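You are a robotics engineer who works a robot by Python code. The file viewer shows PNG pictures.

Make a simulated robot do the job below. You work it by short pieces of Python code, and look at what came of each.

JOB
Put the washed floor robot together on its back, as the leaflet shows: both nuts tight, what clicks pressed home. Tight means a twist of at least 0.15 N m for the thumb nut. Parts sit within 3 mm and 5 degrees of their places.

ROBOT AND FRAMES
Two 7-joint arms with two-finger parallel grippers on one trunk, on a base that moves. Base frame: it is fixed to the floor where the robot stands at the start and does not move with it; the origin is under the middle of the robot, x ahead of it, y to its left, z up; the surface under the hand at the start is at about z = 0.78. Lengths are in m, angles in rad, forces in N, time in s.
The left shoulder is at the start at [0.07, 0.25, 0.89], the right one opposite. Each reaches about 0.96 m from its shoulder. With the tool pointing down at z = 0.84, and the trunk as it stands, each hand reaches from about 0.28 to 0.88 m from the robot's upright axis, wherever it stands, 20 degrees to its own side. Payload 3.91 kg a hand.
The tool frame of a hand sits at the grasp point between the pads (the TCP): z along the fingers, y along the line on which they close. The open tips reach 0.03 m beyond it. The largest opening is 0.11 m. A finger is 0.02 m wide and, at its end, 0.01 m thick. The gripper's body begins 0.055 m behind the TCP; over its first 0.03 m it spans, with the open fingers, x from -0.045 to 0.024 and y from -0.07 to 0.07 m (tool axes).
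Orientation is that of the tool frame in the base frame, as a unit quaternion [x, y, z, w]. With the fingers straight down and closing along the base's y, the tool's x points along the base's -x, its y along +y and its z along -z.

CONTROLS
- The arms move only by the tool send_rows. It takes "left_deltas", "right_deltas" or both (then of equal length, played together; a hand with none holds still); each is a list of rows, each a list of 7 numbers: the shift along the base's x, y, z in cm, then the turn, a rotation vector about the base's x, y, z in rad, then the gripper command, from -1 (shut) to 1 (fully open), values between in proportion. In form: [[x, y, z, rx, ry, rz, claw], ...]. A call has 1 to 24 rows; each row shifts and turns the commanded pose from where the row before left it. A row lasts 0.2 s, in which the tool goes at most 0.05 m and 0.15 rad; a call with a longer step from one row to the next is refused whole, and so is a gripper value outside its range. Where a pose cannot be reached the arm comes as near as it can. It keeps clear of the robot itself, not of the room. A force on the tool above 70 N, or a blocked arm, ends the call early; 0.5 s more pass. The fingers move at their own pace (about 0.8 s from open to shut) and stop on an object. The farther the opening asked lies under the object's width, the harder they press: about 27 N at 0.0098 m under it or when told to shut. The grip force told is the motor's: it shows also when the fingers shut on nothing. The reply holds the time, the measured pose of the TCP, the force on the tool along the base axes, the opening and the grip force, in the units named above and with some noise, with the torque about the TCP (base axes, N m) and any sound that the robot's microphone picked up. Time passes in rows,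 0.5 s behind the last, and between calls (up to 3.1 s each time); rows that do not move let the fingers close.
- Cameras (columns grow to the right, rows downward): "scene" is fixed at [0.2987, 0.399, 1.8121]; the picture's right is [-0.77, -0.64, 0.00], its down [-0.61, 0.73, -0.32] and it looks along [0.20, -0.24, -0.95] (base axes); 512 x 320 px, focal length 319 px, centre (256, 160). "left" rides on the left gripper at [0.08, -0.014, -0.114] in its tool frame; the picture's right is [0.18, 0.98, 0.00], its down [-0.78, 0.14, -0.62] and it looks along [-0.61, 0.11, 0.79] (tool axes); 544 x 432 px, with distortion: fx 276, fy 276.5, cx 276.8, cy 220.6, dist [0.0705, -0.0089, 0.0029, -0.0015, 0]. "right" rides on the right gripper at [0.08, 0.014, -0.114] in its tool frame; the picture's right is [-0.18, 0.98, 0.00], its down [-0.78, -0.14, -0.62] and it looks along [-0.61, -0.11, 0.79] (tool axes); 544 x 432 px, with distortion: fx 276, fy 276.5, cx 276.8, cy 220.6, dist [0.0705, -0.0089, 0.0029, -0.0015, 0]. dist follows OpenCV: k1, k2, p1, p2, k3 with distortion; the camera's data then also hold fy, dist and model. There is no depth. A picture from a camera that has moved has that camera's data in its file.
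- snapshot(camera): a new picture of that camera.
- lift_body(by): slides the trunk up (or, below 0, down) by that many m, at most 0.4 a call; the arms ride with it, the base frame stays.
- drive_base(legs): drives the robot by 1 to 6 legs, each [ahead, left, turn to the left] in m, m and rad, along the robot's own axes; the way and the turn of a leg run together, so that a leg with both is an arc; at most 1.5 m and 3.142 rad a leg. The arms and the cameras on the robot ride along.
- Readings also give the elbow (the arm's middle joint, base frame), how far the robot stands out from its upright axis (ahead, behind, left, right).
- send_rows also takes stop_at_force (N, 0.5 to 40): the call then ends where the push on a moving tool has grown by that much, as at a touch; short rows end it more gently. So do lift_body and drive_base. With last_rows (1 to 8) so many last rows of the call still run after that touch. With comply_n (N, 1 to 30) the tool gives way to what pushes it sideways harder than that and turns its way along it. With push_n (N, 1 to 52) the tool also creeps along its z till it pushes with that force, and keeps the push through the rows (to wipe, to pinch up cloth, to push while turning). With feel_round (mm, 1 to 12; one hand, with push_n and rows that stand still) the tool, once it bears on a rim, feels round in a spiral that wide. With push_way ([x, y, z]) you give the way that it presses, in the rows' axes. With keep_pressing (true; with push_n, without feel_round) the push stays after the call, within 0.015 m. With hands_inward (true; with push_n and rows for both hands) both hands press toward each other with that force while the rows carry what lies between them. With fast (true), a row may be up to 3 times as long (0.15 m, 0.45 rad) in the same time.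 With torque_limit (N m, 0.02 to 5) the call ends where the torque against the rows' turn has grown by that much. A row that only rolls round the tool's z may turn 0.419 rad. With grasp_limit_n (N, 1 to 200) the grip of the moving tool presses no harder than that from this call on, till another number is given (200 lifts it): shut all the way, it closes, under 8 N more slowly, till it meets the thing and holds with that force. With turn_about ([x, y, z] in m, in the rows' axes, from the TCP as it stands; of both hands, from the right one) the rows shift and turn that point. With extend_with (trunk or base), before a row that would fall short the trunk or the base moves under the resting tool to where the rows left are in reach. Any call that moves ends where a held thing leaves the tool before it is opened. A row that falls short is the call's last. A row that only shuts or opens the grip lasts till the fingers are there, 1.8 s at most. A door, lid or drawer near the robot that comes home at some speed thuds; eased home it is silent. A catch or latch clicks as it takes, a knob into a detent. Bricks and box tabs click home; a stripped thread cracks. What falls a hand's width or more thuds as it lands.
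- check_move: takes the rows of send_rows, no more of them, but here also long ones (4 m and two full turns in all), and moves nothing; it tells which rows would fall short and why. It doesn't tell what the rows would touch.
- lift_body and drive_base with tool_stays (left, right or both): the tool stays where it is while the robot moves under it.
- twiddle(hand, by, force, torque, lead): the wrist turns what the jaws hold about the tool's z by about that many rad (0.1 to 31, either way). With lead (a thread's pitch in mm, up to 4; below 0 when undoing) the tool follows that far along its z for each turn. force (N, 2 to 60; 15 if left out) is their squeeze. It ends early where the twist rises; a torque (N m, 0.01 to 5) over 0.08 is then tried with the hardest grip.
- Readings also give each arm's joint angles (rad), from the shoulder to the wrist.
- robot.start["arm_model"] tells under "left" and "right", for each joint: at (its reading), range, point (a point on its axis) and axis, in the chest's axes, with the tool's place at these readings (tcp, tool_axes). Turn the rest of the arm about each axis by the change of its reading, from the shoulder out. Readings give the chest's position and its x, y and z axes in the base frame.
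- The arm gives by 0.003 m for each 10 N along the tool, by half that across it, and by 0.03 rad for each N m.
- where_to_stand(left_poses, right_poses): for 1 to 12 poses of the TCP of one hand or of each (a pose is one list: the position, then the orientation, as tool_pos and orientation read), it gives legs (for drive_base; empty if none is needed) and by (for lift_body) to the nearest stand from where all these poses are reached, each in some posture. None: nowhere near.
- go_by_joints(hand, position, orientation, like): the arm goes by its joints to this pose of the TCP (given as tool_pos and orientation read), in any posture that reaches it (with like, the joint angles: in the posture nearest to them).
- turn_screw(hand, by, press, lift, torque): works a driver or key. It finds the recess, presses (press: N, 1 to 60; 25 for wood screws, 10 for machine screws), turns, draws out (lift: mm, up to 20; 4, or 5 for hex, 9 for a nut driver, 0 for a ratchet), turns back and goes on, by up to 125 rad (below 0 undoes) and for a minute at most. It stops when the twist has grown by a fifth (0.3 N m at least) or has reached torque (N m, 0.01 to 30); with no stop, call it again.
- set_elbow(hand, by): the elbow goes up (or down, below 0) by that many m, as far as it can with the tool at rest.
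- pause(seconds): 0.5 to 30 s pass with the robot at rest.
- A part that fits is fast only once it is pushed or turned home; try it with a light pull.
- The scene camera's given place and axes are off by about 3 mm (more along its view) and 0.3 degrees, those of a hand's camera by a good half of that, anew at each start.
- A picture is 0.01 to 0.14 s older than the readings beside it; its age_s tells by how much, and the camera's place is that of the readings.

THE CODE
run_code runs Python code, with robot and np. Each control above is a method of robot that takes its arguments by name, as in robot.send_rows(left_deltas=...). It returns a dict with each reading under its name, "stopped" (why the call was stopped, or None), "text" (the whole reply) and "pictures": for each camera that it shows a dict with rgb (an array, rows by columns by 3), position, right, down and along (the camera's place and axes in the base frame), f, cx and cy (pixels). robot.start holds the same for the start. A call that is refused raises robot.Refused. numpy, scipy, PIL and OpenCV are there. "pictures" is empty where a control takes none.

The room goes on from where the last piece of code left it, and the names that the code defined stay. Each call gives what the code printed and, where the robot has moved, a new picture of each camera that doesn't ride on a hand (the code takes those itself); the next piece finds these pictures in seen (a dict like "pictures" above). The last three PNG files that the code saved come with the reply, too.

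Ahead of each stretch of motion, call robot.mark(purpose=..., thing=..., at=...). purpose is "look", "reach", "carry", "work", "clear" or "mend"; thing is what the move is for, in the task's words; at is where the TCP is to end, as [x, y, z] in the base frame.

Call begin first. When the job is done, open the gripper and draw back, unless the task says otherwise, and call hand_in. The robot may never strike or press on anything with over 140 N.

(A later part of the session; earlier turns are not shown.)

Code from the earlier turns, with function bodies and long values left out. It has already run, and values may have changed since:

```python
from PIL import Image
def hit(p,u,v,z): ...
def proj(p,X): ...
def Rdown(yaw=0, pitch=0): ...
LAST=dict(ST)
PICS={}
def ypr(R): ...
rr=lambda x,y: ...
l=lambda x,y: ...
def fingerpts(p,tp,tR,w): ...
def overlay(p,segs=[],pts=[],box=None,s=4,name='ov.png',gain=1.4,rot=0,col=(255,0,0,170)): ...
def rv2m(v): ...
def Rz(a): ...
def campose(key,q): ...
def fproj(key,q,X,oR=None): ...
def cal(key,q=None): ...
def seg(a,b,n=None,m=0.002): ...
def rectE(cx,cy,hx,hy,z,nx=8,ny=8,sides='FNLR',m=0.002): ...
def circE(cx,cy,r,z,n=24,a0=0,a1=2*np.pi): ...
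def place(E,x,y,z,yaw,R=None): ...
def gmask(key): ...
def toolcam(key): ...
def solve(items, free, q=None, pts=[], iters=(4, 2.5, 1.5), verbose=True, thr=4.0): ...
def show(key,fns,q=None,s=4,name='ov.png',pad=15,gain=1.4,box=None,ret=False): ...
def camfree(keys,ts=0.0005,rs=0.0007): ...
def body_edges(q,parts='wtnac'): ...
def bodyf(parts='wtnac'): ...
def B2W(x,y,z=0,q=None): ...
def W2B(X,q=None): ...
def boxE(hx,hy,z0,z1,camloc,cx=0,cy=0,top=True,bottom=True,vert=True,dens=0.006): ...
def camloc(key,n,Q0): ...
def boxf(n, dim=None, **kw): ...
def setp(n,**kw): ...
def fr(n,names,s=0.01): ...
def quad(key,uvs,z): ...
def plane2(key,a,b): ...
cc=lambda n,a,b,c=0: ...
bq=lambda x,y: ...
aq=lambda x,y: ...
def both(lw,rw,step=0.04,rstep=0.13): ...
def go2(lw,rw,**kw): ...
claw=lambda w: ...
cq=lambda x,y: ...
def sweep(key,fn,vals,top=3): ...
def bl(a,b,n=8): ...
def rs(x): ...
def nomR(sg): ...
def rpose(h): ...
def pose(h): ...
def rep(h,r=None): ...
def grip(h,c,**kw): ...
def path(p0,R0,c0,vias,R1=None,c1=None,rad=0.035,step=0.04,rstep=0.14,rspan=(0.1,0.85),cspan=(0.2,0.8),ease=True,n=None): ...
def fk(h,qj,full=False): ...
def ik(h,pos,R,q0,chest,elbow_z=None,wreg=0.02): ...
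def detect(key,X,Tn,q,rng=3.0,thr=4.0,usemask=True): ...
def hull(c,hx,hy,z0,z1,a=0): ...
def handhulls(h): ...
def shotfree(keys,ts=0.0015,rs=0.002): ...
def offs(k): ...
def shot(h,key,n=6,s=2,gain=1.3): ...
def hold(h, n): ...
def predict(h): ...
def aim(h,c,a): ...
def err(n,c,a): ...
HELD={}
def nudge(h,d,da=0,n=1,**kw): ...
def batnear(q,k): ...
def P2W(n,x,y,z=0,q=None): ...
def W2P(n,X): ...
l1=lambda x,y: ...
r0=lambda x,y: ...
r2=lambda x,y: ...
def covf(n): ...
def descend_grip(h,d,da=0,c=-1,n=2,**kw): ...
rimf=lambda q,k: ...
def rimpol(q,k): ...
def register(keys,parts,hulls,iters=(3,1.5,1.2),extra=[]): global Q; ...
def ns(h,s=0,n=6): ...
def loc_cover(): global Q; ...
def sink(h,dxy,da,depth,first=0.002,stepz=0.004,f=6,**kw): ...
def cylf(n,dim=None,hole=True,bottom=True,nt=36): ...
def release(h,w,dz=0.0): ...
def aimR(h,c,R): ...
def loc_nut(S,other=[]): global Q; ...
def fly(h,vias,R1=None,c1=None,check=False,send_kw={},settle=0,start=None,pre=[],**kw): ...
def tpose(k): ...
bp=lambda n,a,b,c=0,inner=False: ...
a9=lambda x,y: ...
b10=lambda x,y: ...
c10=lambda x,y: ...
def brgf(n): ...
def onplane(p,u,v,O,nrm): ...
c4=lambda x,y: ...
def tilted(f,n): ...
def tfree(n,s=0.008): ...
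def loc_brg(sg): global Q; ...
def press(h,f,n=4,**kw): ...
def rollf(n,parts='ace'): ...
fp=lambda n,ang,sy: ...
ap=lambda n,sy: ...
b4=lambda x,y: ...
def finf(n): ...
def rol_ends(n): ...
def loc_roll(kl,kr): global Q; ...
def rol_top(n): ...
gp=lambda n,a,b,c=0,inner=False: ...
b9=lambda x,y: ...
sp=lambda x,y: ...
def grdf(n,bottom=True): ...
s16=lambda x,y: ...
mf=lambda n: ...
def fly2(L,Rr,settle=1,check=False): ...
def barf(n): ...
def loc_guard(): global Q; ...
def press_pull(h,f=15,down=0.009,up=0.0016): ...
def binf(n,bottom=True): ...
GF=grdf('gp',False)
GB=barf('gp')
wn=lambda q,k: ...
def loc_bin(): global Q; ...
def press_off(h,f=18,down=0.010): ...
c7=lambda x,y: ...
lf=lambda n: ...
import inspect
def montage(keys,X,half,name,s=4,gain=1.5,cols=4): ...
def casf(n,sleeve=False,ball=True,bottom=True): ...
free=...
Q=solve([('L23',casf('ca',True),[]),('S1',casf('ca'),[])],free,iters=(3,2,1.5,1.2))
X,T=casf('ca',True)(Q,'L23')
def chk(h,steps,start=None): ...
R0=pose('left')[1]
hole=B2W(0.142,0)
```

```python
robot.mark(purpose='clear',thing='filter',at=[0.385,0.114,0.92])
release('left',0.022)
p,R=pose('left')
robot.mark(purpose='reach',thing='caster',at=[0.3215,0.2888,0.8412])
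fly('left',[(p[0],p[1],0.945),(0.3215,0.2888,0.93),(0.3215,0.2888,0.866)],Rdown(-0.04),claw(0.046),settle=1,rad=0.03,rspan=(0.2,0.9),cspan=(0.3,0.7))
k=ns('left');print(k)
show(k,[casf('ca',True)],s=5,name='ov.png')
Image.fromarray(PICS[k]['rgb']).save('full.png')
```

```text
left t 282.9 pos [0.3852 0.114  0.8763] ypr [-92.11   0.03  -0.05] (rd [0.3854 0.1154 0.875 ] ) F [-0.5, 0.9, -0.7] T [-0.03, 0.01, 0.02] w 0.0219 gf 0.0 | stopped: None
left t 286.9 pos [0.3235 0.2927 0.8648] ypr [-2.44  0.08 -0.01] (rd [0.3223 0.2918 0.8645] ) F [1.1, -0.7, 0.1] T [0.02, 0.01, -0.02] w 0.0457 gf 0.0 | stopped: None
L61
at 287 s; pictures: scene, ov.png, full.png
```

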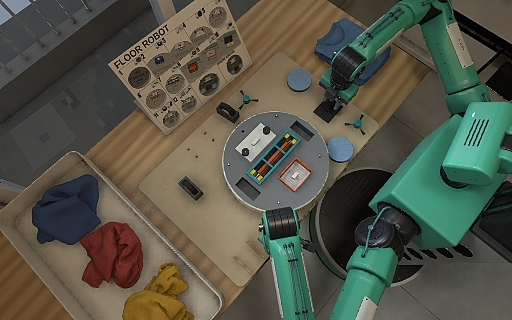

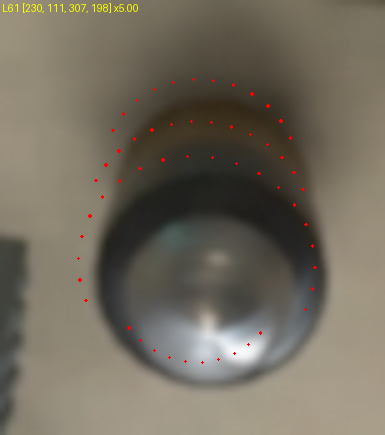

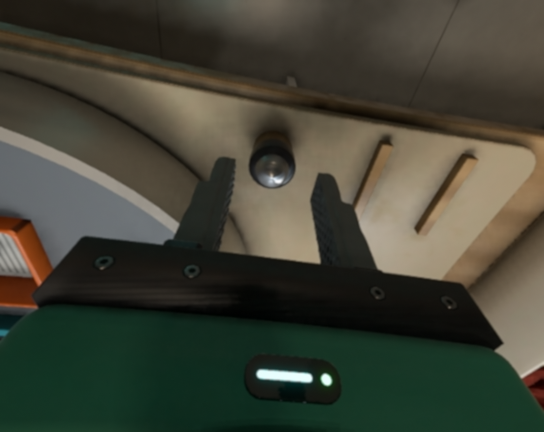

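```python
def casf(n,sleeve=False,ball=False,bottom=True,full=True):
    Q0=dict(Q)
    def f(q,k):
        c=np.array([q[n+'.x'],q[n+'.y'],q[n+'.z']])
        cl=np.array(PICS[k]['position'])-[Q0[n+'.x'],Q0[n+'.y'],Q0[n+'.z']];a=np.arctan2(cl[1],cl[0]);el=cl[2]/np.linalg.norm(cl)
        top=el>0.97
        if top: E=circE(0,0,q['cas.r'],0,24)
        elif el>0.85: E=circE(0,0,q['cas.r'],0,24,a+1.3,a+2*np.pi-1.3)
        else: E=circE(0,0,q['cas.r'],0,20,a-2.0,a+2.0)
        if bottom and not top: E+=circE(0,0,q['cas.r'],-q['cas.h'],14,a-1.2,a+1.2)
        if sleeve and not top: E+=circE(0,0,q['cas.sr'],0.7936-q[n+'.z'],12,a-1.2,a+1.2)
        return place(E,*c,0)
    return f
setp('cb',x=Q['ca.x']+0.003,y=Q['ca.y']+0.001,z=Q['ca.z'],a=0)
Q=solve([('L61',casf('cb',True),[])],{'cb.x':(0.324,0.004),'cb.y':(0.29,0.004),'cb.z':(0.822,0.001),'cas.r':(0.0148,0.0005),'cas.h':(0.011,0.001)},iters=(4,3,2,1.5))
show('L61',[casf('cb',True)],s=8,name='ov.png')
print(PICS['L61'].get('age_s'),pose('left')[0],toolcam('L61')[0],LAST['robot x, y, heading'])
k=ns('left');print(toolcam(k)[0]);show(k,[casf('cb',True)],s=8,name='ov2.png')
```

```text
L61:38/0.12
cb.x=0.3233(0.2), cb.y=0.2909(0.1), cb.z=0.8223(0.4), cas.r=0.0146(0.1), cas.h=0.0111(0.9)
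0.039 [0.3235 0.2927 0.8648] [0.3235 0.2927 0.8648] [-0.0047, -0.1159, -0.061]
[0.3235 0.2927 0.8648]
at 287 s; pictures: ov.png, ov2.png
```

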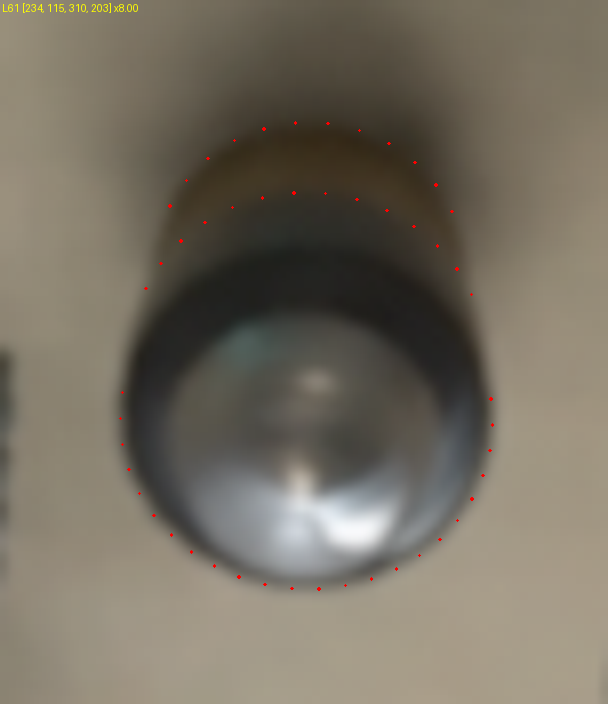

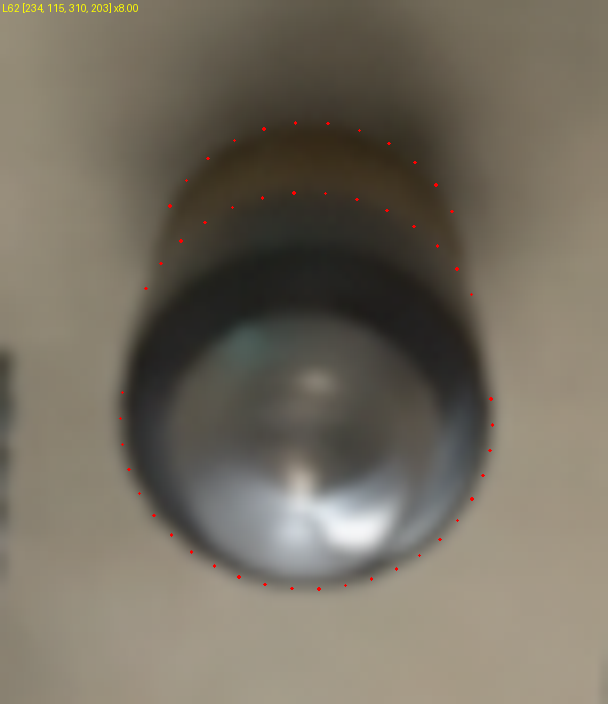

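```python
k=ns('right');print(k,toolcam(k)[0],tpose('R53')[0],toolcam('R53')[0])
Q=solve([(k,lf('lh'),handhulls('right'))],{'lh.x':(Q['lh.x'],0.003),'lh.y':(Q['lh.y'],0.003),'lh.z':(0.8022,0.002),'lh.a':(-0.039,0.02)},iters=(3,2,1.5))
show(k,[lf('lh')],s=4,name='ov.png',gain=2.0)
print(np.degrees(ypr(pose('right')[1])))
```

```text
R54 [ 0.4472 -0.1618  0.8773] [ 0.4467 -0.1625  0.878 ] [ 0.447  -0.1619  0.8772]
R54:34/0.12
lh.x=0.4478(0.1), lh.y=-0.1652(0.1), lh.z=0.8012(0.4), lh.a=-0.0390(3.7)
[87.6987 -0.2916 -0.0416]
at 287 s; pictures: ov.png
```

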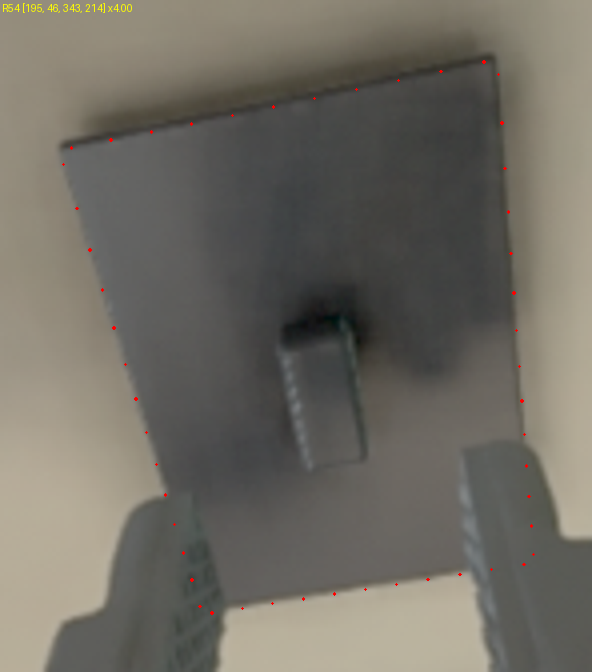

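```python
p,R=tpose('R54')
g=np.array([Q['lh.x'],Q['lh.y'],Q['lh.z']+0.0022+0.0287])
robot.mark(purpose='reach',thing='lid',at=g.tolist())
r=descend_grip('right',g-p,da=(Q['lh.a']+np.pi/2)-ypr(R)[0],n=3)
k=ns('right')
Q=solve([(k,lf('lh'),handhulls('right'))],{'lh.x':(Q['lh.x'],0.003),'lh.y':(Q['lh.y'],0.003),'lh.z':(0.8012,0.002),'lh.a':(-0.039,0.02)},iters=(4,3,2,1.5))
show(k,[lf('lh')],s=3,name='ov.png',gain=2.0)
hold('right','lh');print(HELD['right'])
```

```text
right t 288.2 pos [ 0.4472 -0.1653  0.8328] ypr [87.66 -0.32 -0.07] (rd [ 0.4472 -0.1647  0.8309] ) F [-0.8, -0.3, -0.2] T [-0.02, -0.01, 0.01] w 0.0109 gf 27.3 | stopped: None
R55:22/0.11
lh.x=0.4470(0.2), lh.y=-0.1656(0.1), lh.z=0.8023(0.5), lh.a=-0.0423(3.6)
('lh', array([0.0005, 0.0002, 0.0305]), np.float64(-1.5721955818683289))
at 288 s; pictures: scene, ov.png
```

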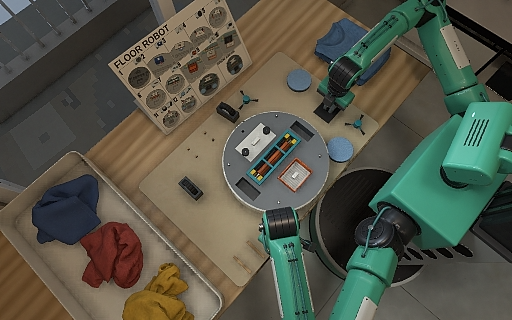

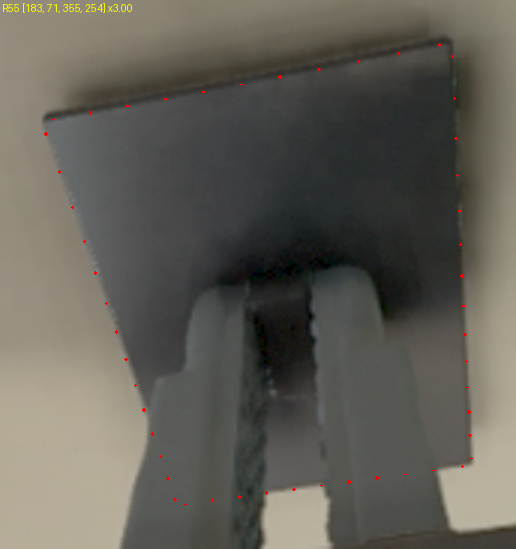

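```python
tgt=np.array([Q['bp.x'],Q['bp.y'],Q['bp.z']+0.003])
T,Rt=aim('right',tgt+[0,0,0.0115],Q['ba'])
p,R=pose('right')
robot.mark(purpose='carry',thing='lid',at=(T-[0,0,0.0115]).tolist())
fly('right',[(p[0],p[1],0.935),(T[0],T[1],0.94),T],Rt,None,settle=2,rad=0.035)
k=ns('right');predict('right');print(k)
show(k,[lf('lh'),binf('bp',False),bodyf('wtc')],s=2,name='ov.png',gain=1.6,box=(0,0,544,330))
k2=ns('scene')
```

```text
right t 291.3 pos [0.3901 0.1164 0.9113] ypr [87.66  0.09  0.08] (rd [0.388  0.1169 0.911 ] ) F [-1.1, -0.4, -0.5] T [-0.03, -0.03, 0.01] w 0.0109 gf 26.6 | stopped: None
R56
at 291 s; pictures: scene, ov.png
```

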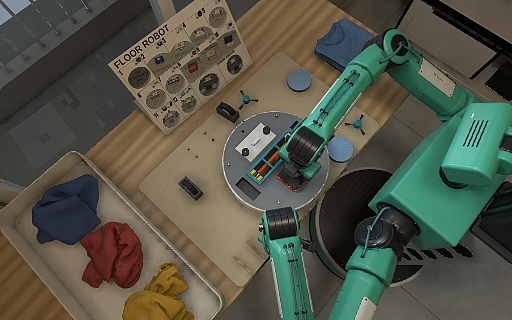

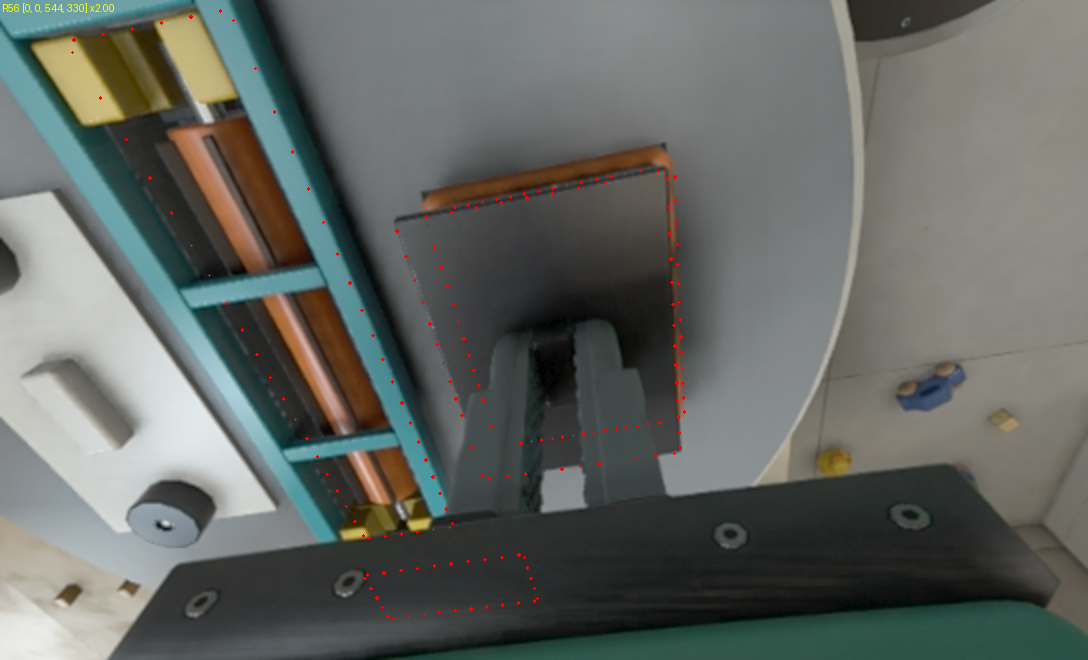

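```python
k='R56'
hh=handhulls('right');lh=hull(np.array([Q['lh.x'],Q['lh.y']]),0.036,0.046,Q['lh.z']-0.004,Q['lh.z'],Q['lh.a']) 
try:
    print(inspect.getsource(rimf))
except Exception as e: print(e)
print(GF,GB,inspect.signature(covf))
print([ (kk,[round(float(Q[f'{kk}.t{i}'])*1000,2) for i in range(3)]) for kk in ('R50','R51','R52','R53') if f'{kk}.t0' in Q])
show(k,[covf('c3'),GF,rimf,lf('lh')],s=2.5,name='ov.png',gain=1.6,box=(0,0,544,330))
```

```text
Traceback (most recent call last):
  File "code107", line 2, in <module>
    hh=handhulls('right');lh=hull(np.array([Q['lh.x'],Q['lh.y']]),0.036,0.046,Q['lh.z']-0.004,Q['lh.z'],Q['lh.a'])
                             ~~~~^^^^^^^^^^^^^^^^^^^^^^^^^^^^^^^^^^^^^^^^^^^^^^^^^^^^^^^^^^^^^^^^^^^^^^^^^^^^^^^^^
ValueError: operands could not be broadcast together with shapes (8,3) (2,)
at 291 s; pictures: none, as the robot has not moved
```

```python
k='R56'
hh=handhulls('right');lh=hull(np.array([Q['lh.x'],Q['lh.y'],0]),0.036,0.046,Q['lh.z']-0.004,Q['lh.z'],Q['lh.a']);print(lh.round(3), len(hh))
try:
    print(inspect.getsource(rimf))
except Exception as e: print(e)
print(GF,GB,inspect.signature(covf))
print([ (kk,[round(float(Q[f'{kk}.t{i}'])*1000,2) for i in range(3)]) for kk in ('R50','R51','R52','R53') if f'{kk}.t0' in Q])
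show(k,[covf('c3'),GF,rimf,lf('lh')],s=2.5,name='ov.png',gain=1.6,box=(0,0,544,330))
```

```text
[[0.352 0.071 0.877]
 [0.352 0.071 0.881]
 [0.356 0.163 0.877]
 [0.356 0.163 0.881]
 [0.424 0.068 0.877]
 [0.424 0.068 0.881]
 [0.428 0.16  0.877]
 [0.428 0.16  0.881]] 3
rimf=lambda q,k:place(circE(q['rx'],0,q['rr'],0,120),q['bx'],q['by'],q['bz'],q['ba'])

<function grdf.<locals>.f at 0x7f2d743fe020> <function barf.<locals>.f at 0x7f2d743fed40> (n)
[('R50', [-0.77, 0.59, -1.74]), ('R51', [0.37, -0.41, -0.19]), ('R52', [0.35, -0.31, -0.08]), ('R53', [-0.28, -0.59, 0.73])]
at 291 s; pictures: ov.png
```

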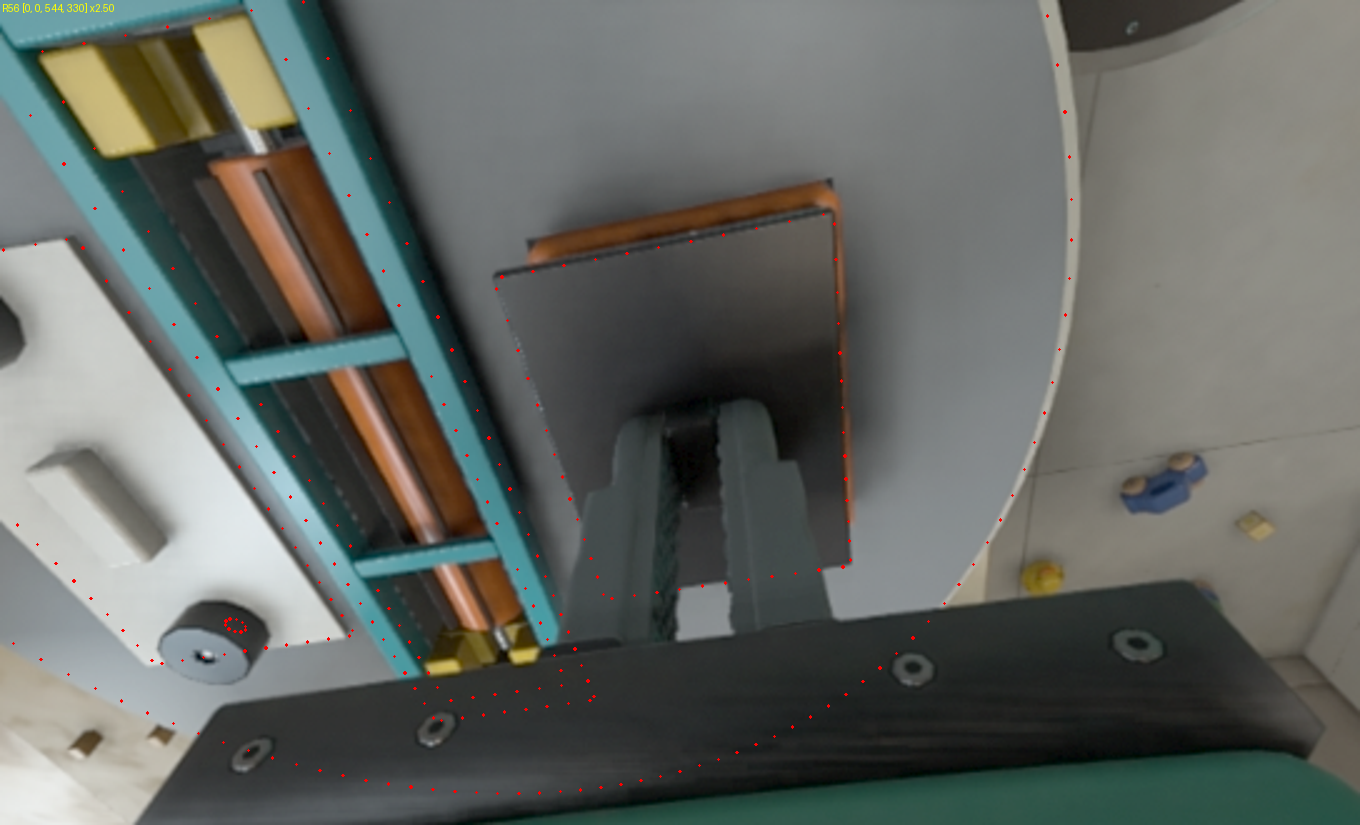

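```python
k='R56'
for i in range(3): Q[f'{k}.t{i}']=0.;Q[f'{k}.r{i}']=0.
Q[k+'.t0']=-0.0015
nutH=[hull(B2W(0.084,s*0.05,0)*[1,1,0],0.013,0.013,0.858,0.874) for s in(1,-1)]
nf=lambda q,kk:place(rectE(q['nx'],0,q['nhx'],q['nhy'],0,10,10,'R',m=0.004),q['bx'],q['by'],q['bz'],q['ba'])
items=[(k,covf('c3'),hh+nutH),(k,GF,hh+[lh]),(k,nf,hh),(k,lf('lh'),hh)]
fre={**shotfree([k]),'lh.x':(Q['lh.x'],0.003),'lh.y':(Q['lh.y'],0.003),'lh.z':(Q['lh.z'],0.001),'lh.a':(Q['lh.a'],0.02)}
Q=solve(items,fre,iters=(4,3,2,1.5));offs(k)
Q=solve(items+[(k,rimf,hh)],fre,iters=(1.2,1.2));offs(k)
show(k,[covf('c3'),GF,rimf,lf('lh'),nf,binf('bp',False)],s=2.5,name='ov.png',gain=1.6,box=(0,0,544,330))
d,da=err('lh',tgt,Q['ba'])
```

```text
R56:25/0.14 R56:64/0.24 R56:10/0.08 R56:23/0.12
lh.x=0.3871(0.2), lh.y=0.1161(0.2), lh.z=0.8811(0.5), lh.a=-0.0434(3.7)
R56 fit off mm [-2.4  0.6 -0.1] rot mrad [-1.1  1.2 -0.3] rd-cam [-2.1  0.5 -0.3] [ 0.2 -0.   1.3]
R56:25/0.16 R56:64/0.30 R56:10/0.05 R56:22/0.09 R56:1/0.32
lh.x=0.3872(0.2), lh.y=0.1161(0.2), lh.z=0.8811(0.5), lh.a=-0.0435(3.6)
R56 fit off mm [-2.4  0.6 -0.2] rot mrad [-1.2  1.2 -0.3] rd-cam [-2.1  0.5 -0.3] [ 0.2 -0.   1.3]
ERR mm [ 1.5   0.04 12.04] deg -0.17
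at 291 s; pictures: ov.png
```

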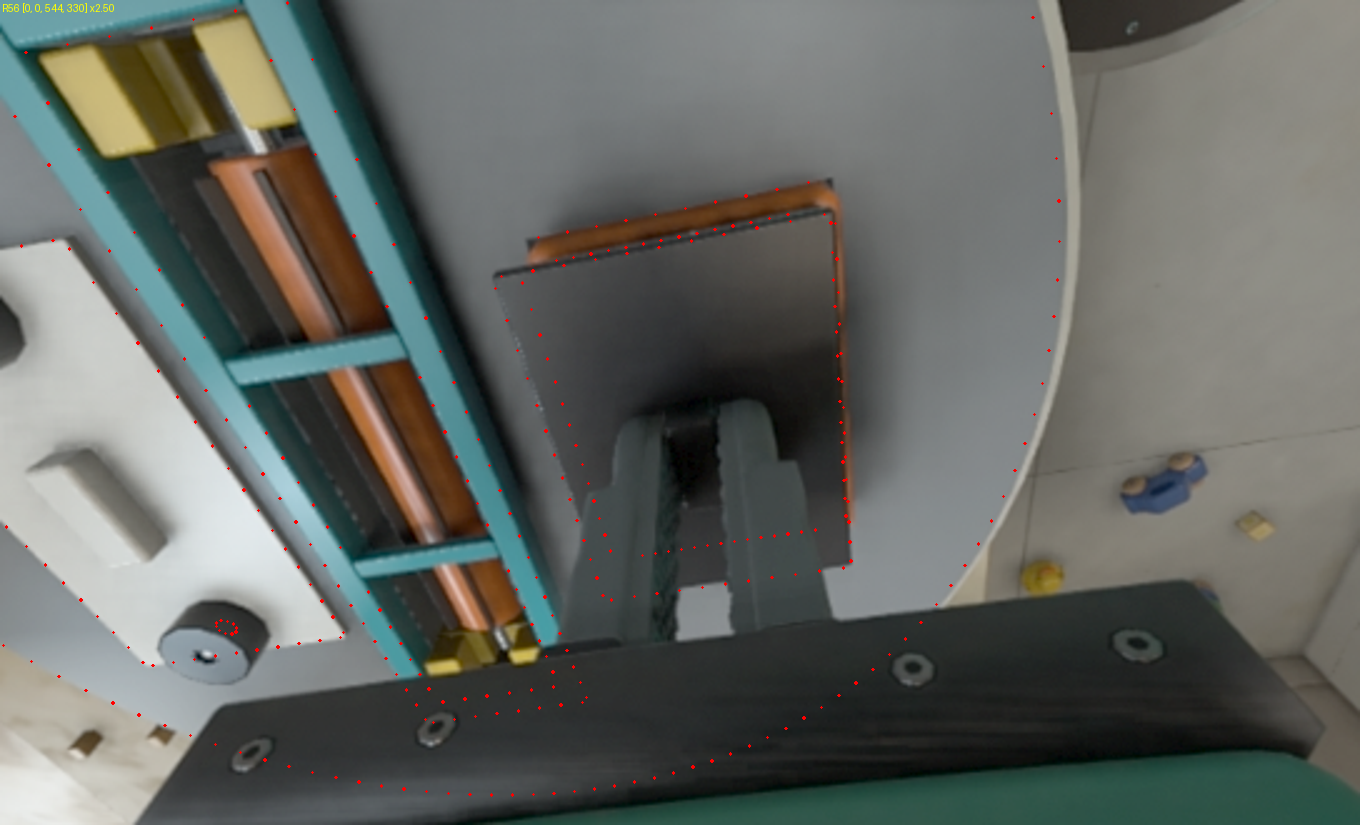

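```python
def rectw(n,hx,hy,z):
    return [P2W(n,sx*hx,sy*hy,z) for sx,sy in((1,1),(1,-1),(-1,-1),(-1,1),(1,1))]
p=cal('R56')
C=rectw('bp',0.034,0.0441,0);Cb=rectw('bp',0.034,0.0441,-0.0102);N=[B2W(Q['nx']+sx*Q['nhx'],sy*Q['nhy']) for sx,sy in((1,1),(1,-1),(-1,-1),(-1,1))]
overlay(p,pts=C[:4]+Cb[:4]+N,box=(185,55,355,125),s=8,name='ov.png',gain=1.7)
overlay(p,pts=C[:4]+Cb[:4]+N+[P2W('bp',-0.034,y,0) for y in np.linspace(-0.04,0.04,9)],box=(300,60,380,240),s=6,name='ov2.png',gain=1.7)
```

```text
at 291 s; pictures: ov.png, ov2.png
```

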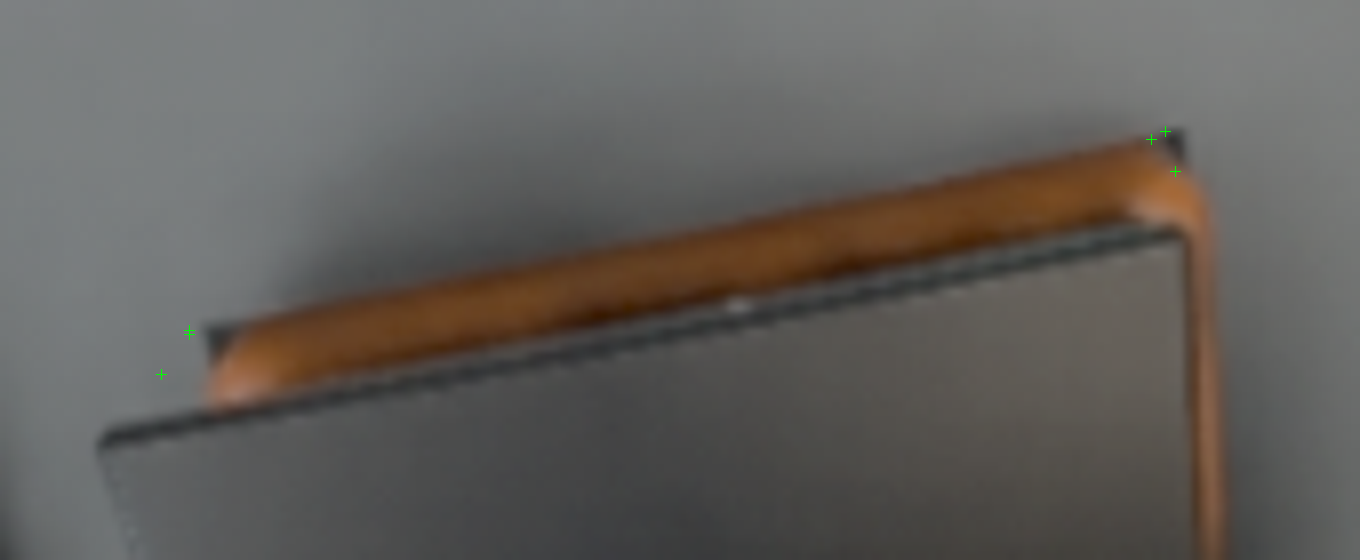

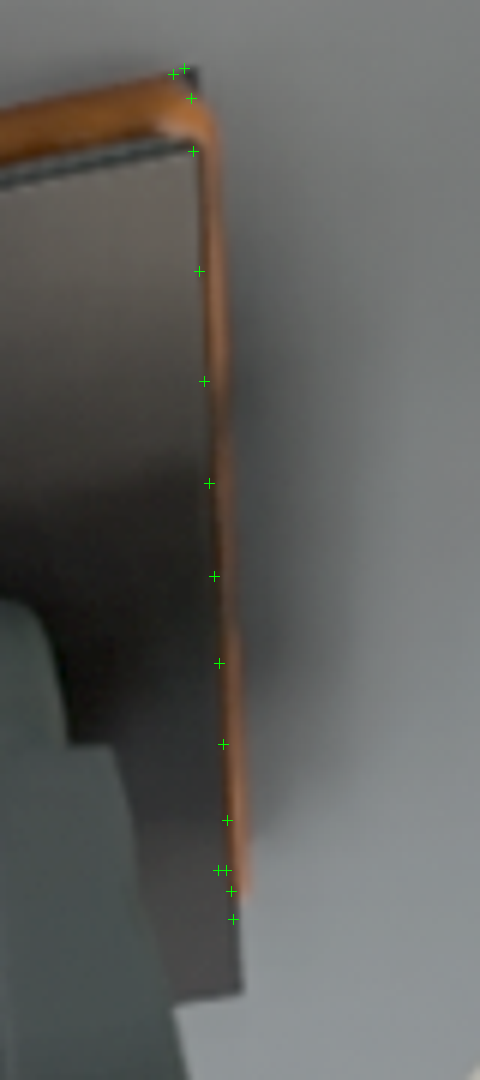

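```python
k='R56'
from scipy.optimize import least_squares
uvs=[(185+207/8-0.5,55+325/8-0.5),(185+1184/8-0.5,55+128/8-0.5)]
for uv in uvs: print(W2B(hit(cal(k),*uv,Q['bz'])).round(4))
print('model corners',Q['nx']+Q['nhx'],Q['nx']-Q['nhx'],-Q['nhy'])
# rim inner edge points, by hand
for uv in [(1047/2.5,15/2.5),(1067/2.5,200/2.5),(1058/2.5,330/2.5),(1030/2.5,450/2.5),(985/2.5,540/2.5)]:
    b=W2B(hit(cal(k),uv[0]-0.5,uv[1]-0.5,Q['bz']));print('rim',b.round(4),np.hypot(*b[:2]).round(4))
for kk in ('R51','R52','R50'):
    show(kk,[covf('c3'),GF,rimf,bodyf('n')],s=2,name=f'ov{kk}.png',gain=1.6,box=(0,0,544,330))
```

```text
[-0.0457 -0.0448  0.    ]
[-0.1144 -0.0446  0.    ]
model corners -0.04450507887458443 -0.1134261744787822 -0.044367800359969525
rim [-0.1551 -0.0634  0.    ] 0.1675
rim [-0.164  -0.0303  0.    ] 0.1667
rim [-0.1664 -0.0011  0.    ] 0.1664
rim [-0.1638  0.0321  0.    ] 0.1669
rim [-0.1542  0.0616  0.    ] 0.166
at 291 s; pictures: ovR51.png, ovR52.png, ovR50.png
```

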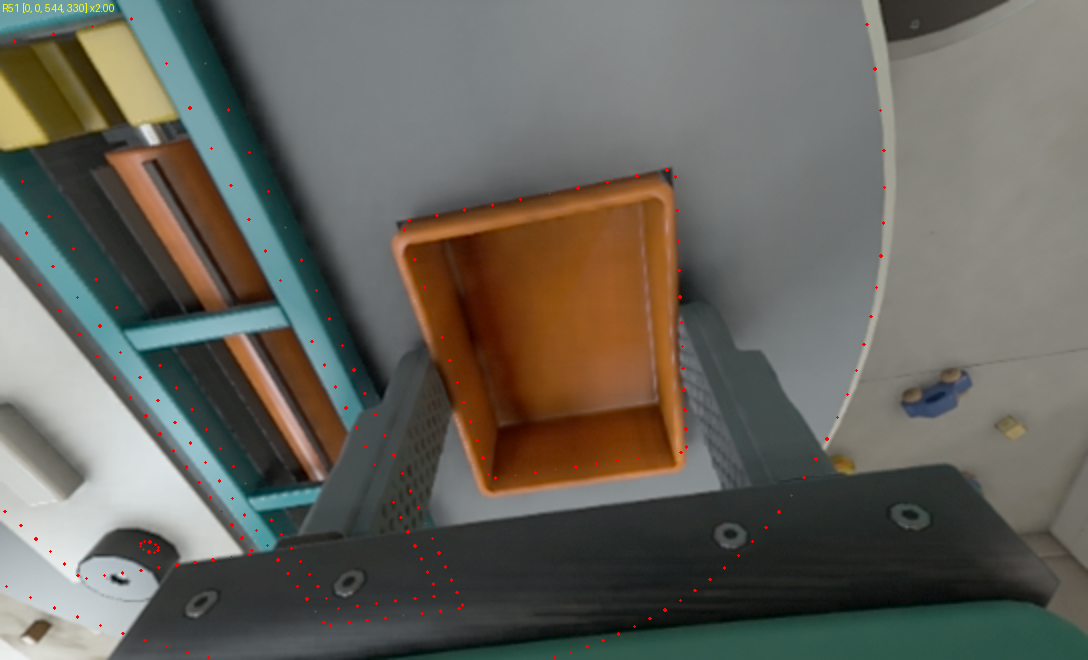

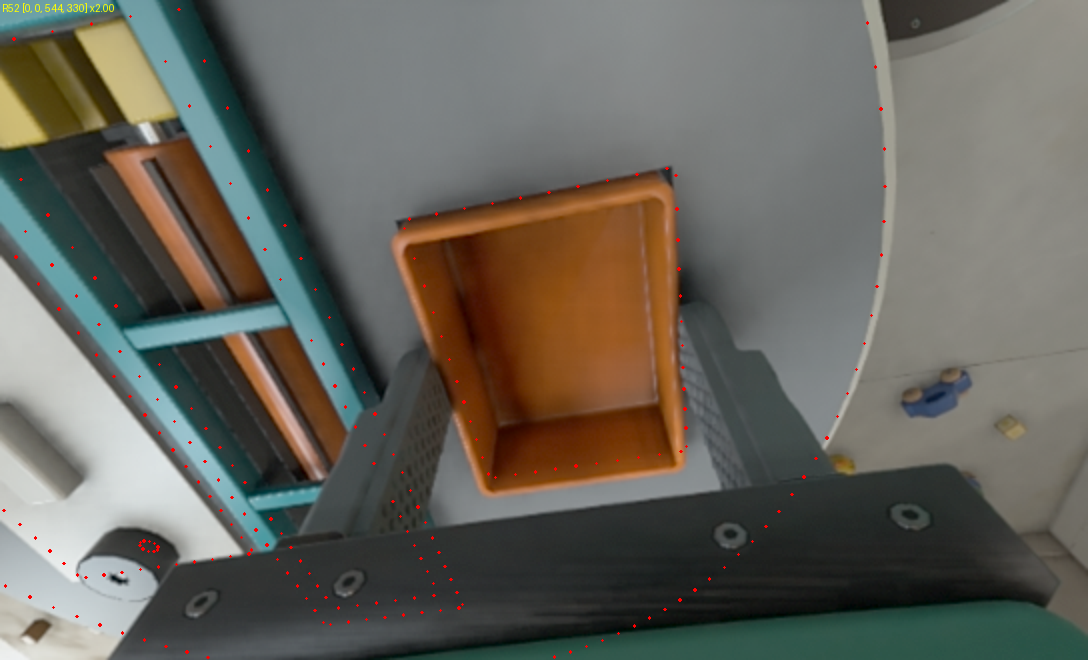

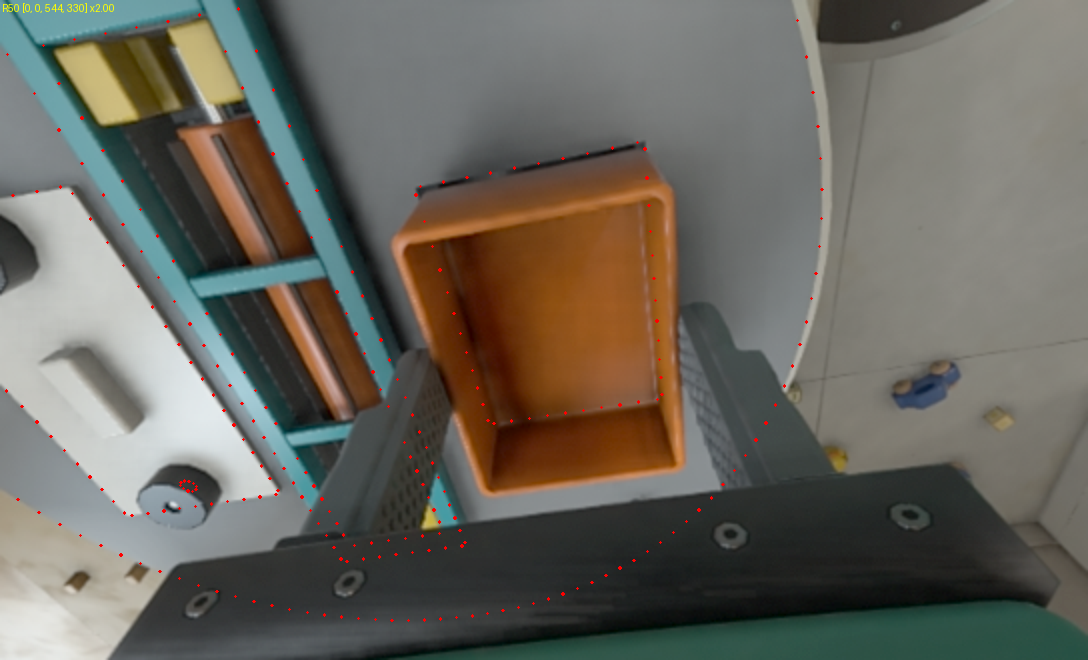

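```python
robot.mark(purpose='carry',thing='lid',at=[0.3857,0.116,0.899])
r=sink('right',(-0.0032,-0.0001),0.003,0.015,first=0.002,stepz=0.003,f=7)
k=ns('right');print(k)
Image.fromarray(((PICS[k]['rgb']/255.)**(1/1.6)*255).astype(np.uint8)).crop((120,20,440,280)).resize((1280,1040),Image.BICUBIC).save('ov.png')
```

```text
right t 293.4 pos [0.3849 0.1177 0.9008] ypr [87.64 -0.12 -0.01] (rd [0.3853 0.1166 0.8989] ) F [1.8, 1.7, 1.9] T [0.03, -0.12, 0.03] w 0.0109 gf 26.8 | stopped: stopped in row 7 (right hand): the force on the tool changed by as much as was asked; the commanded pose now lies on the row's line, as far along as the tool got
   >> stopped in row 7 (right hand): the force on the tool changed by as much as was asked; the commanded pose now lies on the row's line, as far along as the tool got
R57
at 293 s; pictures: scene, ov.png
```

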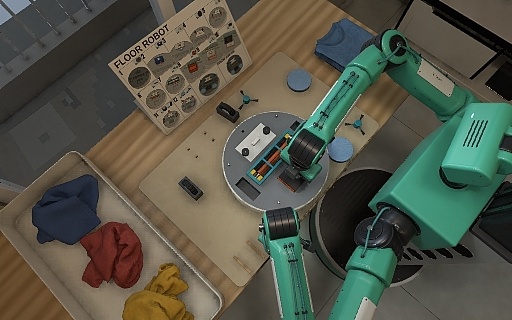

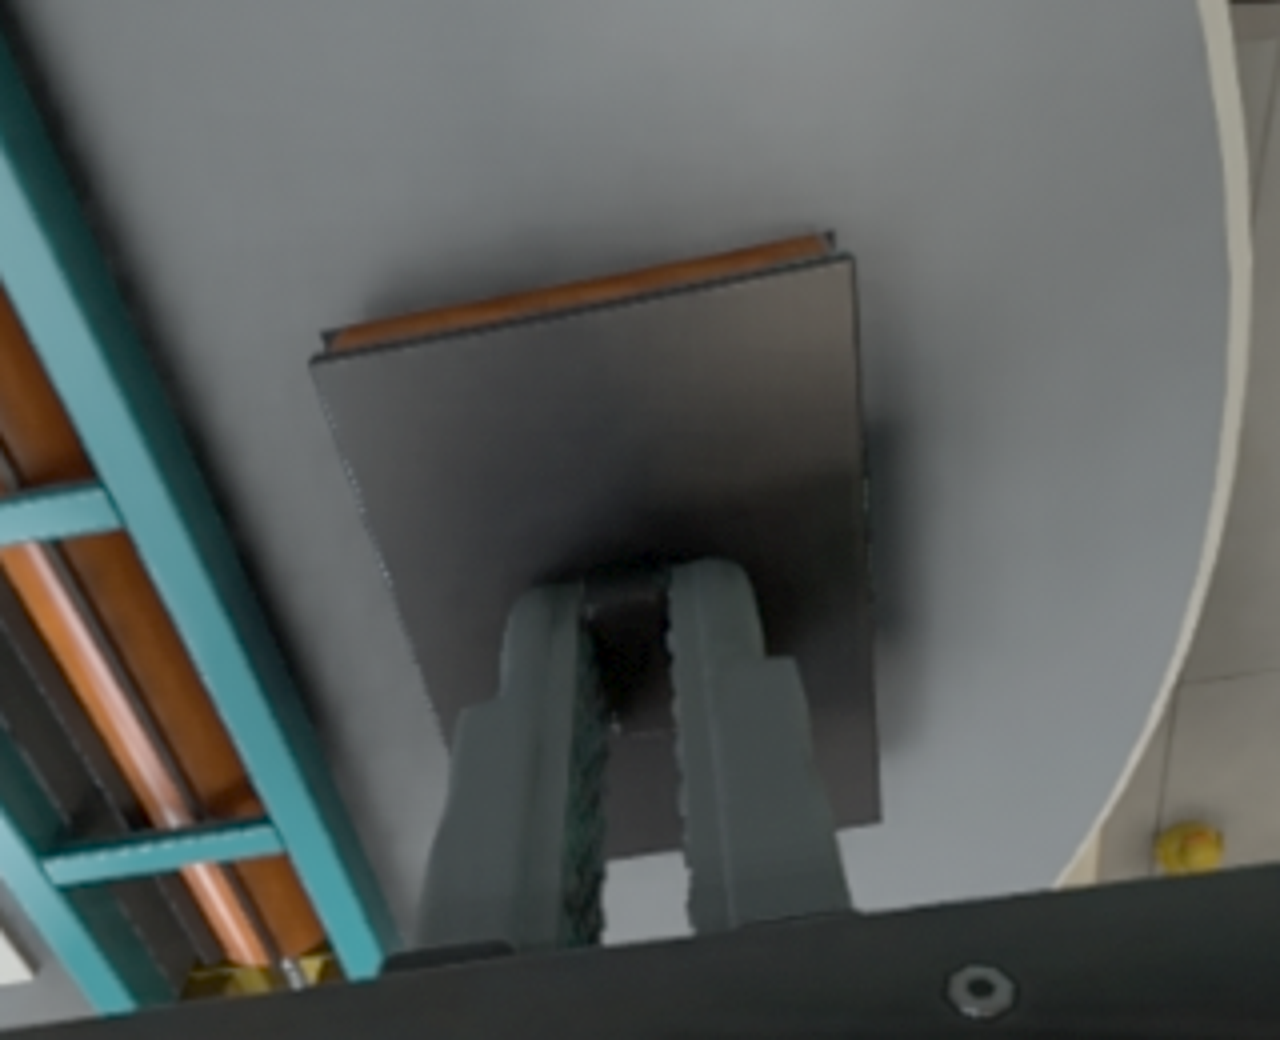

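```python
def lidrel(k,uvs):
    global Q
    predict('right');hh=handhulls('right')
    Q=solve([(k,lf('lh'),hh)],{'lh.x':(Q['lh.x'],0.003),'lh.y':(Q['lh.y'],0.003),'lh.z':(Q['lh.z'],0.0005),'lh.a':(Q['lh.a'],0.02)},iters=(3,2,1.5))
    p=cal(k)
    for z in (Q['bz']-0.002,Q['bz'],Q['bz']+0.002):
        a,b=[hit(p,*uv,z) for uv in uvs];print(round(z,4),'width',np.linalg.norm(a-b).round(4),W2P('lh',a).round(4),W2P('lh',b).round(4))
lidrel('R57',[(120+320/4-0.5,20+332/4-0.5),(120+835/4-0.5,20+231/4-0.5)])
robot.mark(purpose='work',thing='lid',at=[0.385,0.117,0.899])
r=press_pull('right',f=15)
k=ns('right');print(k)
Image.fromarray(((PICS[k]['rgb']/255.)**(1/1.6)*255).astype(np.uint8)).crop((120,20,440,280)).resize((1280,1040),Image.BICUBIC).save('ov.png')
```

```text
R57:22/0.12
lh.x=0.3847(0.2), lh.y=0.1172(0.1), lh.z=0.8704(0.4), lh.a=-0.0419(3.7)
0.8538 width 0.07 [ 0.0363 -0.0439 -0.0166] [-0.0338 -0.0438 -0.0166]
0.8558 width 0.0692 [ 0.0356 -0.0443 -0.0146] [-0.0335 -0.0442 -0.0146]
0.8578 width 0.0683 [ 0.035  -0.0448 -0.0126] [-0.0333 -0.0447 -0.0126]
right t 296.1 pos [0.3849 0.1176 0.8992] ypr [87.88 -0.22 -0.33] (rd [0.3853 0.1168 0.8985] ) F [4.5, 1.5, -2.5] T [0.13, -0.28, -0.11] w 0.0109 gf 26.7 | stopped: None
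   >> a touch in row 6; it went on from row 7 / heard: snap
mean [4.54, 2.07, -3.13]
R58
at 296 s; pictures: scene, ov.png
```

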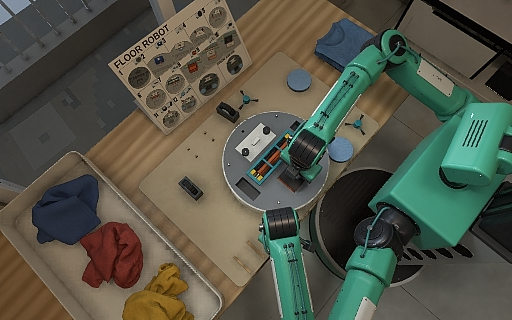

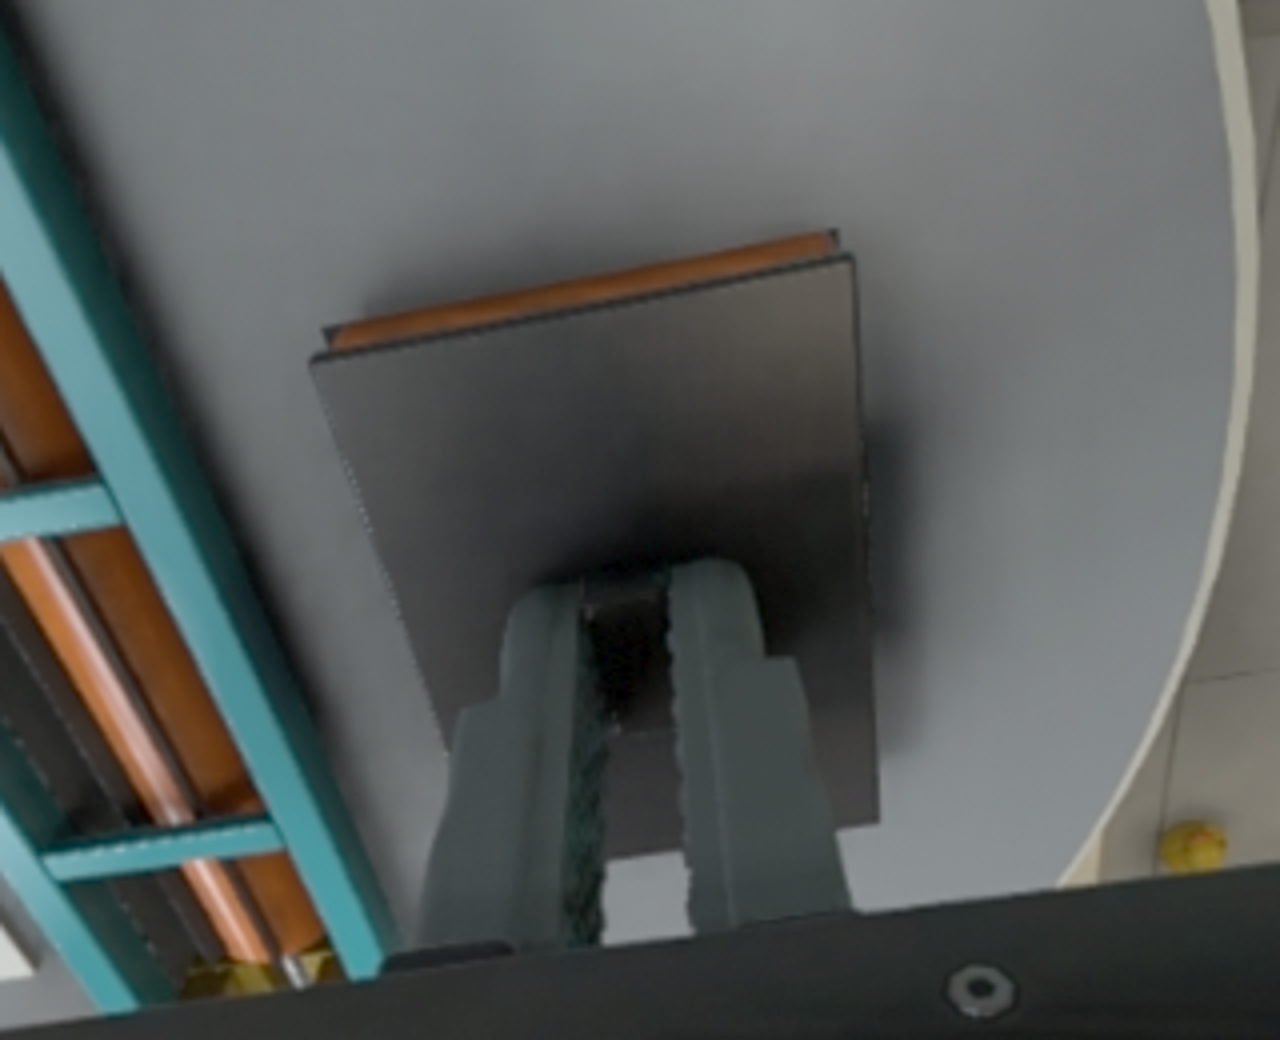

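```python
def visible(X,maxd=0.45):
    out=[]
    for k in PICS:
        p=PICS[k]
        if k[0]=='S': continue
        o=np.array(p['position']);v=X-o;d=np.linalg.norm(v)
        if v@np.array(p['along'])/d<0.6 or d>maxd: continue
        uv=proj(p,X)[0]
        if 15<uv[0]<529 and 12<uv[1]<235: out.append((round(d,3),k,uv.round().astype(int).tolist()))
    return sorted(out)
for nm,X in dict(m1=(0.329,-0.066,0.805),m2=(0.598,-0.193,0.805),bA=(0.69,-0.015,0.805),bB=(0.34,-0.19,0.805),pBL=B2W(0.0957,0.1135),pBR=B2W(0.0957,-0.1135),pML=B2W(-0.0977,0.0995),pMR=B2W(-0.0977,-0.0995),hole=B2W(0.142,0)).items():
    print(nm,visible(np.array(X))[:12])
```

```text
m1 [(np.float64(0.275), 'R53', [437, 224]), (np.float64(0.275), 'R54', [437, 224]), (np.float64(0.294), 'L38', [104, 228]), (np.float64(0.295), 'L39', [103, 227]), (np.float64(0.319), 'L37', [121, 204]), (np.float64(0.354), 'L28', [15, 224]), (np.float64(0.357), 'L27', [21, 220]), (np.float64(0.358), 'L26', [24, 218]), (np.float64(0.363), 'L25', [24, 218])]
m2 [(np.float64(0.176), 'R44', [97, 149]), (np.float64(0.199), 'R49', [430, 136]), (np.float64(0.207), 'R43', [128, 129]), (np.float64(0.223), 'R48', [419, 122]), (np.float64(0.256), 'R53', [52, 150]), (np.float64(0.256), 'R54', [52, 150])]
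bA [(np.float64(0.205), 'R44', [437, 229]), (np.float64(0.231), 'R43', [413, 200]), (np.float64(0.305), 'L27', [407, 233]), (np.float64(0.307), 'L26', [406, 231]), (np.float64(0.309), 'L25', [401, 232]), (np.float64(0.329), 'L38', [518, 229]), (np.float64(0.329), 'L39', [515, 228]), (np.float64(0.35), 'L37', [492, 206])]
bB [(np.float64(0.176), 'R55', [493, 89]), (np.float64(0.213), 'R53', [447, 64]), (np.float64(0.213), 'R54', [447, 64])]
pBL [(np.float64(0.167), 'L33', [372, 107]), (np.float64(0.168), 'L34', [379, 117]), (np.float64(0.18), 'L32', [370, 99]), (np.float64(0.184), 'L43', [441, 154]), (np.float64(0.212), 'L42', [420, 125]), (np.float64(0.34), 'L50', [344, 103]), (np.float64(0.341), 'L49', [345, 103]), (np.float64(0.341), 'L51', [344, 103]), (np.float64(0.341), 'L52', [344, 103]), (np.float64(0.341), 'L53', [344, 103]), (np.float64(0.341), 'L54', [344, 103]), (np.float64(0.341), 'L55', [344, 103])]
pBR [(np.float64(0.235), 'L37', [375, 212]), (np.float64(0.367), 'R2', [224, 113]), (np.float64(0.368), 'R21', [225, 113]), (np.float64(0.368), 'R22', [225, 113]), (np.float64(0.368), 'R23', [225, 113]), (np.float64(0.368), 'R24', [225, 113]), (np.float64(0.368), 'R3', [225, 113]), (np.float64(0.368), 'R4', [225, 113]), (np.float64(0.368), 'R5', [225, 113]), (np.float64(0.368), 'R6', [225, 113]), (np.float64(0.368), 'R7', [225, 113]), (np.float64(0.368), 'R8', [225, 113])]
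pML [(np.float64(0.183), 'L43', [72, 114]), (np.float64(0.211), 'L42', [106, 89]), (np.float64(0.36), 'L49', [168, 83]), (np.float64(0.36), 'L50', [167, 83]), (np.float64(0.361), 'L51', [167, 83]), (np.float64(0.361), 'L52', [168, 84]), (np.float64(0.361), 'L53', [167, 84]), (np.float64(0.361), 'L54', [167, 84]), (np.float64(0.361), 'L55', [167, 84]), (np.float64(0.361), 'L56', [167, 83])]
pMR [(np.float64(0.197), 'L38', [87, 180]), (np.float64(0.198), 'L39', [87, 178]), (np.float64(0.225), 'L37', [115, 152]), (np.float64(0.299), 'L7', [23, 235]), (np.float64(0.303), 'L6', [23, 231]), (np.float64(0.339), 'L4', [84, 224]), (np.float64(0.34), 'L5', [86, 222]), (np.float64(0.355), 'R2', [395, 58]), (np.float64(0.355), 'R21', [396, 58]), (np.float64(0.355), 'R22', [396, 58]), (np.float64(0.355), 'R23', [396, 58]), (np.float64(0.355), 'R24', [396, 58])]
hole [(np.float64(0.171), 'L8', [373, 205]), (np.float64(0.172), 'L9', [372, 204]), (np.float64(0.174), 'L28', [405, 107]), (np.float64(0.176), 'L29', [404, 125]), (np.float64(0.18), 'L27', [401, 103]), (np.float64(0.183), 'L26', [401, 102]), (np.float64(0.184), 'L22', [364, 191]), (np.float64(0.184), 'L25', [392, 105]), (np.float64(0.197), 'L21', [358, 180]), (np.float64(0.201), 'L12', [363, 173]), (np.float64(0.201), 'L7', [360, 173]), (np.float64(0.204), 'L6', [355, 169])]
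at 296 s; pictures: none, as the robot has not moved
```

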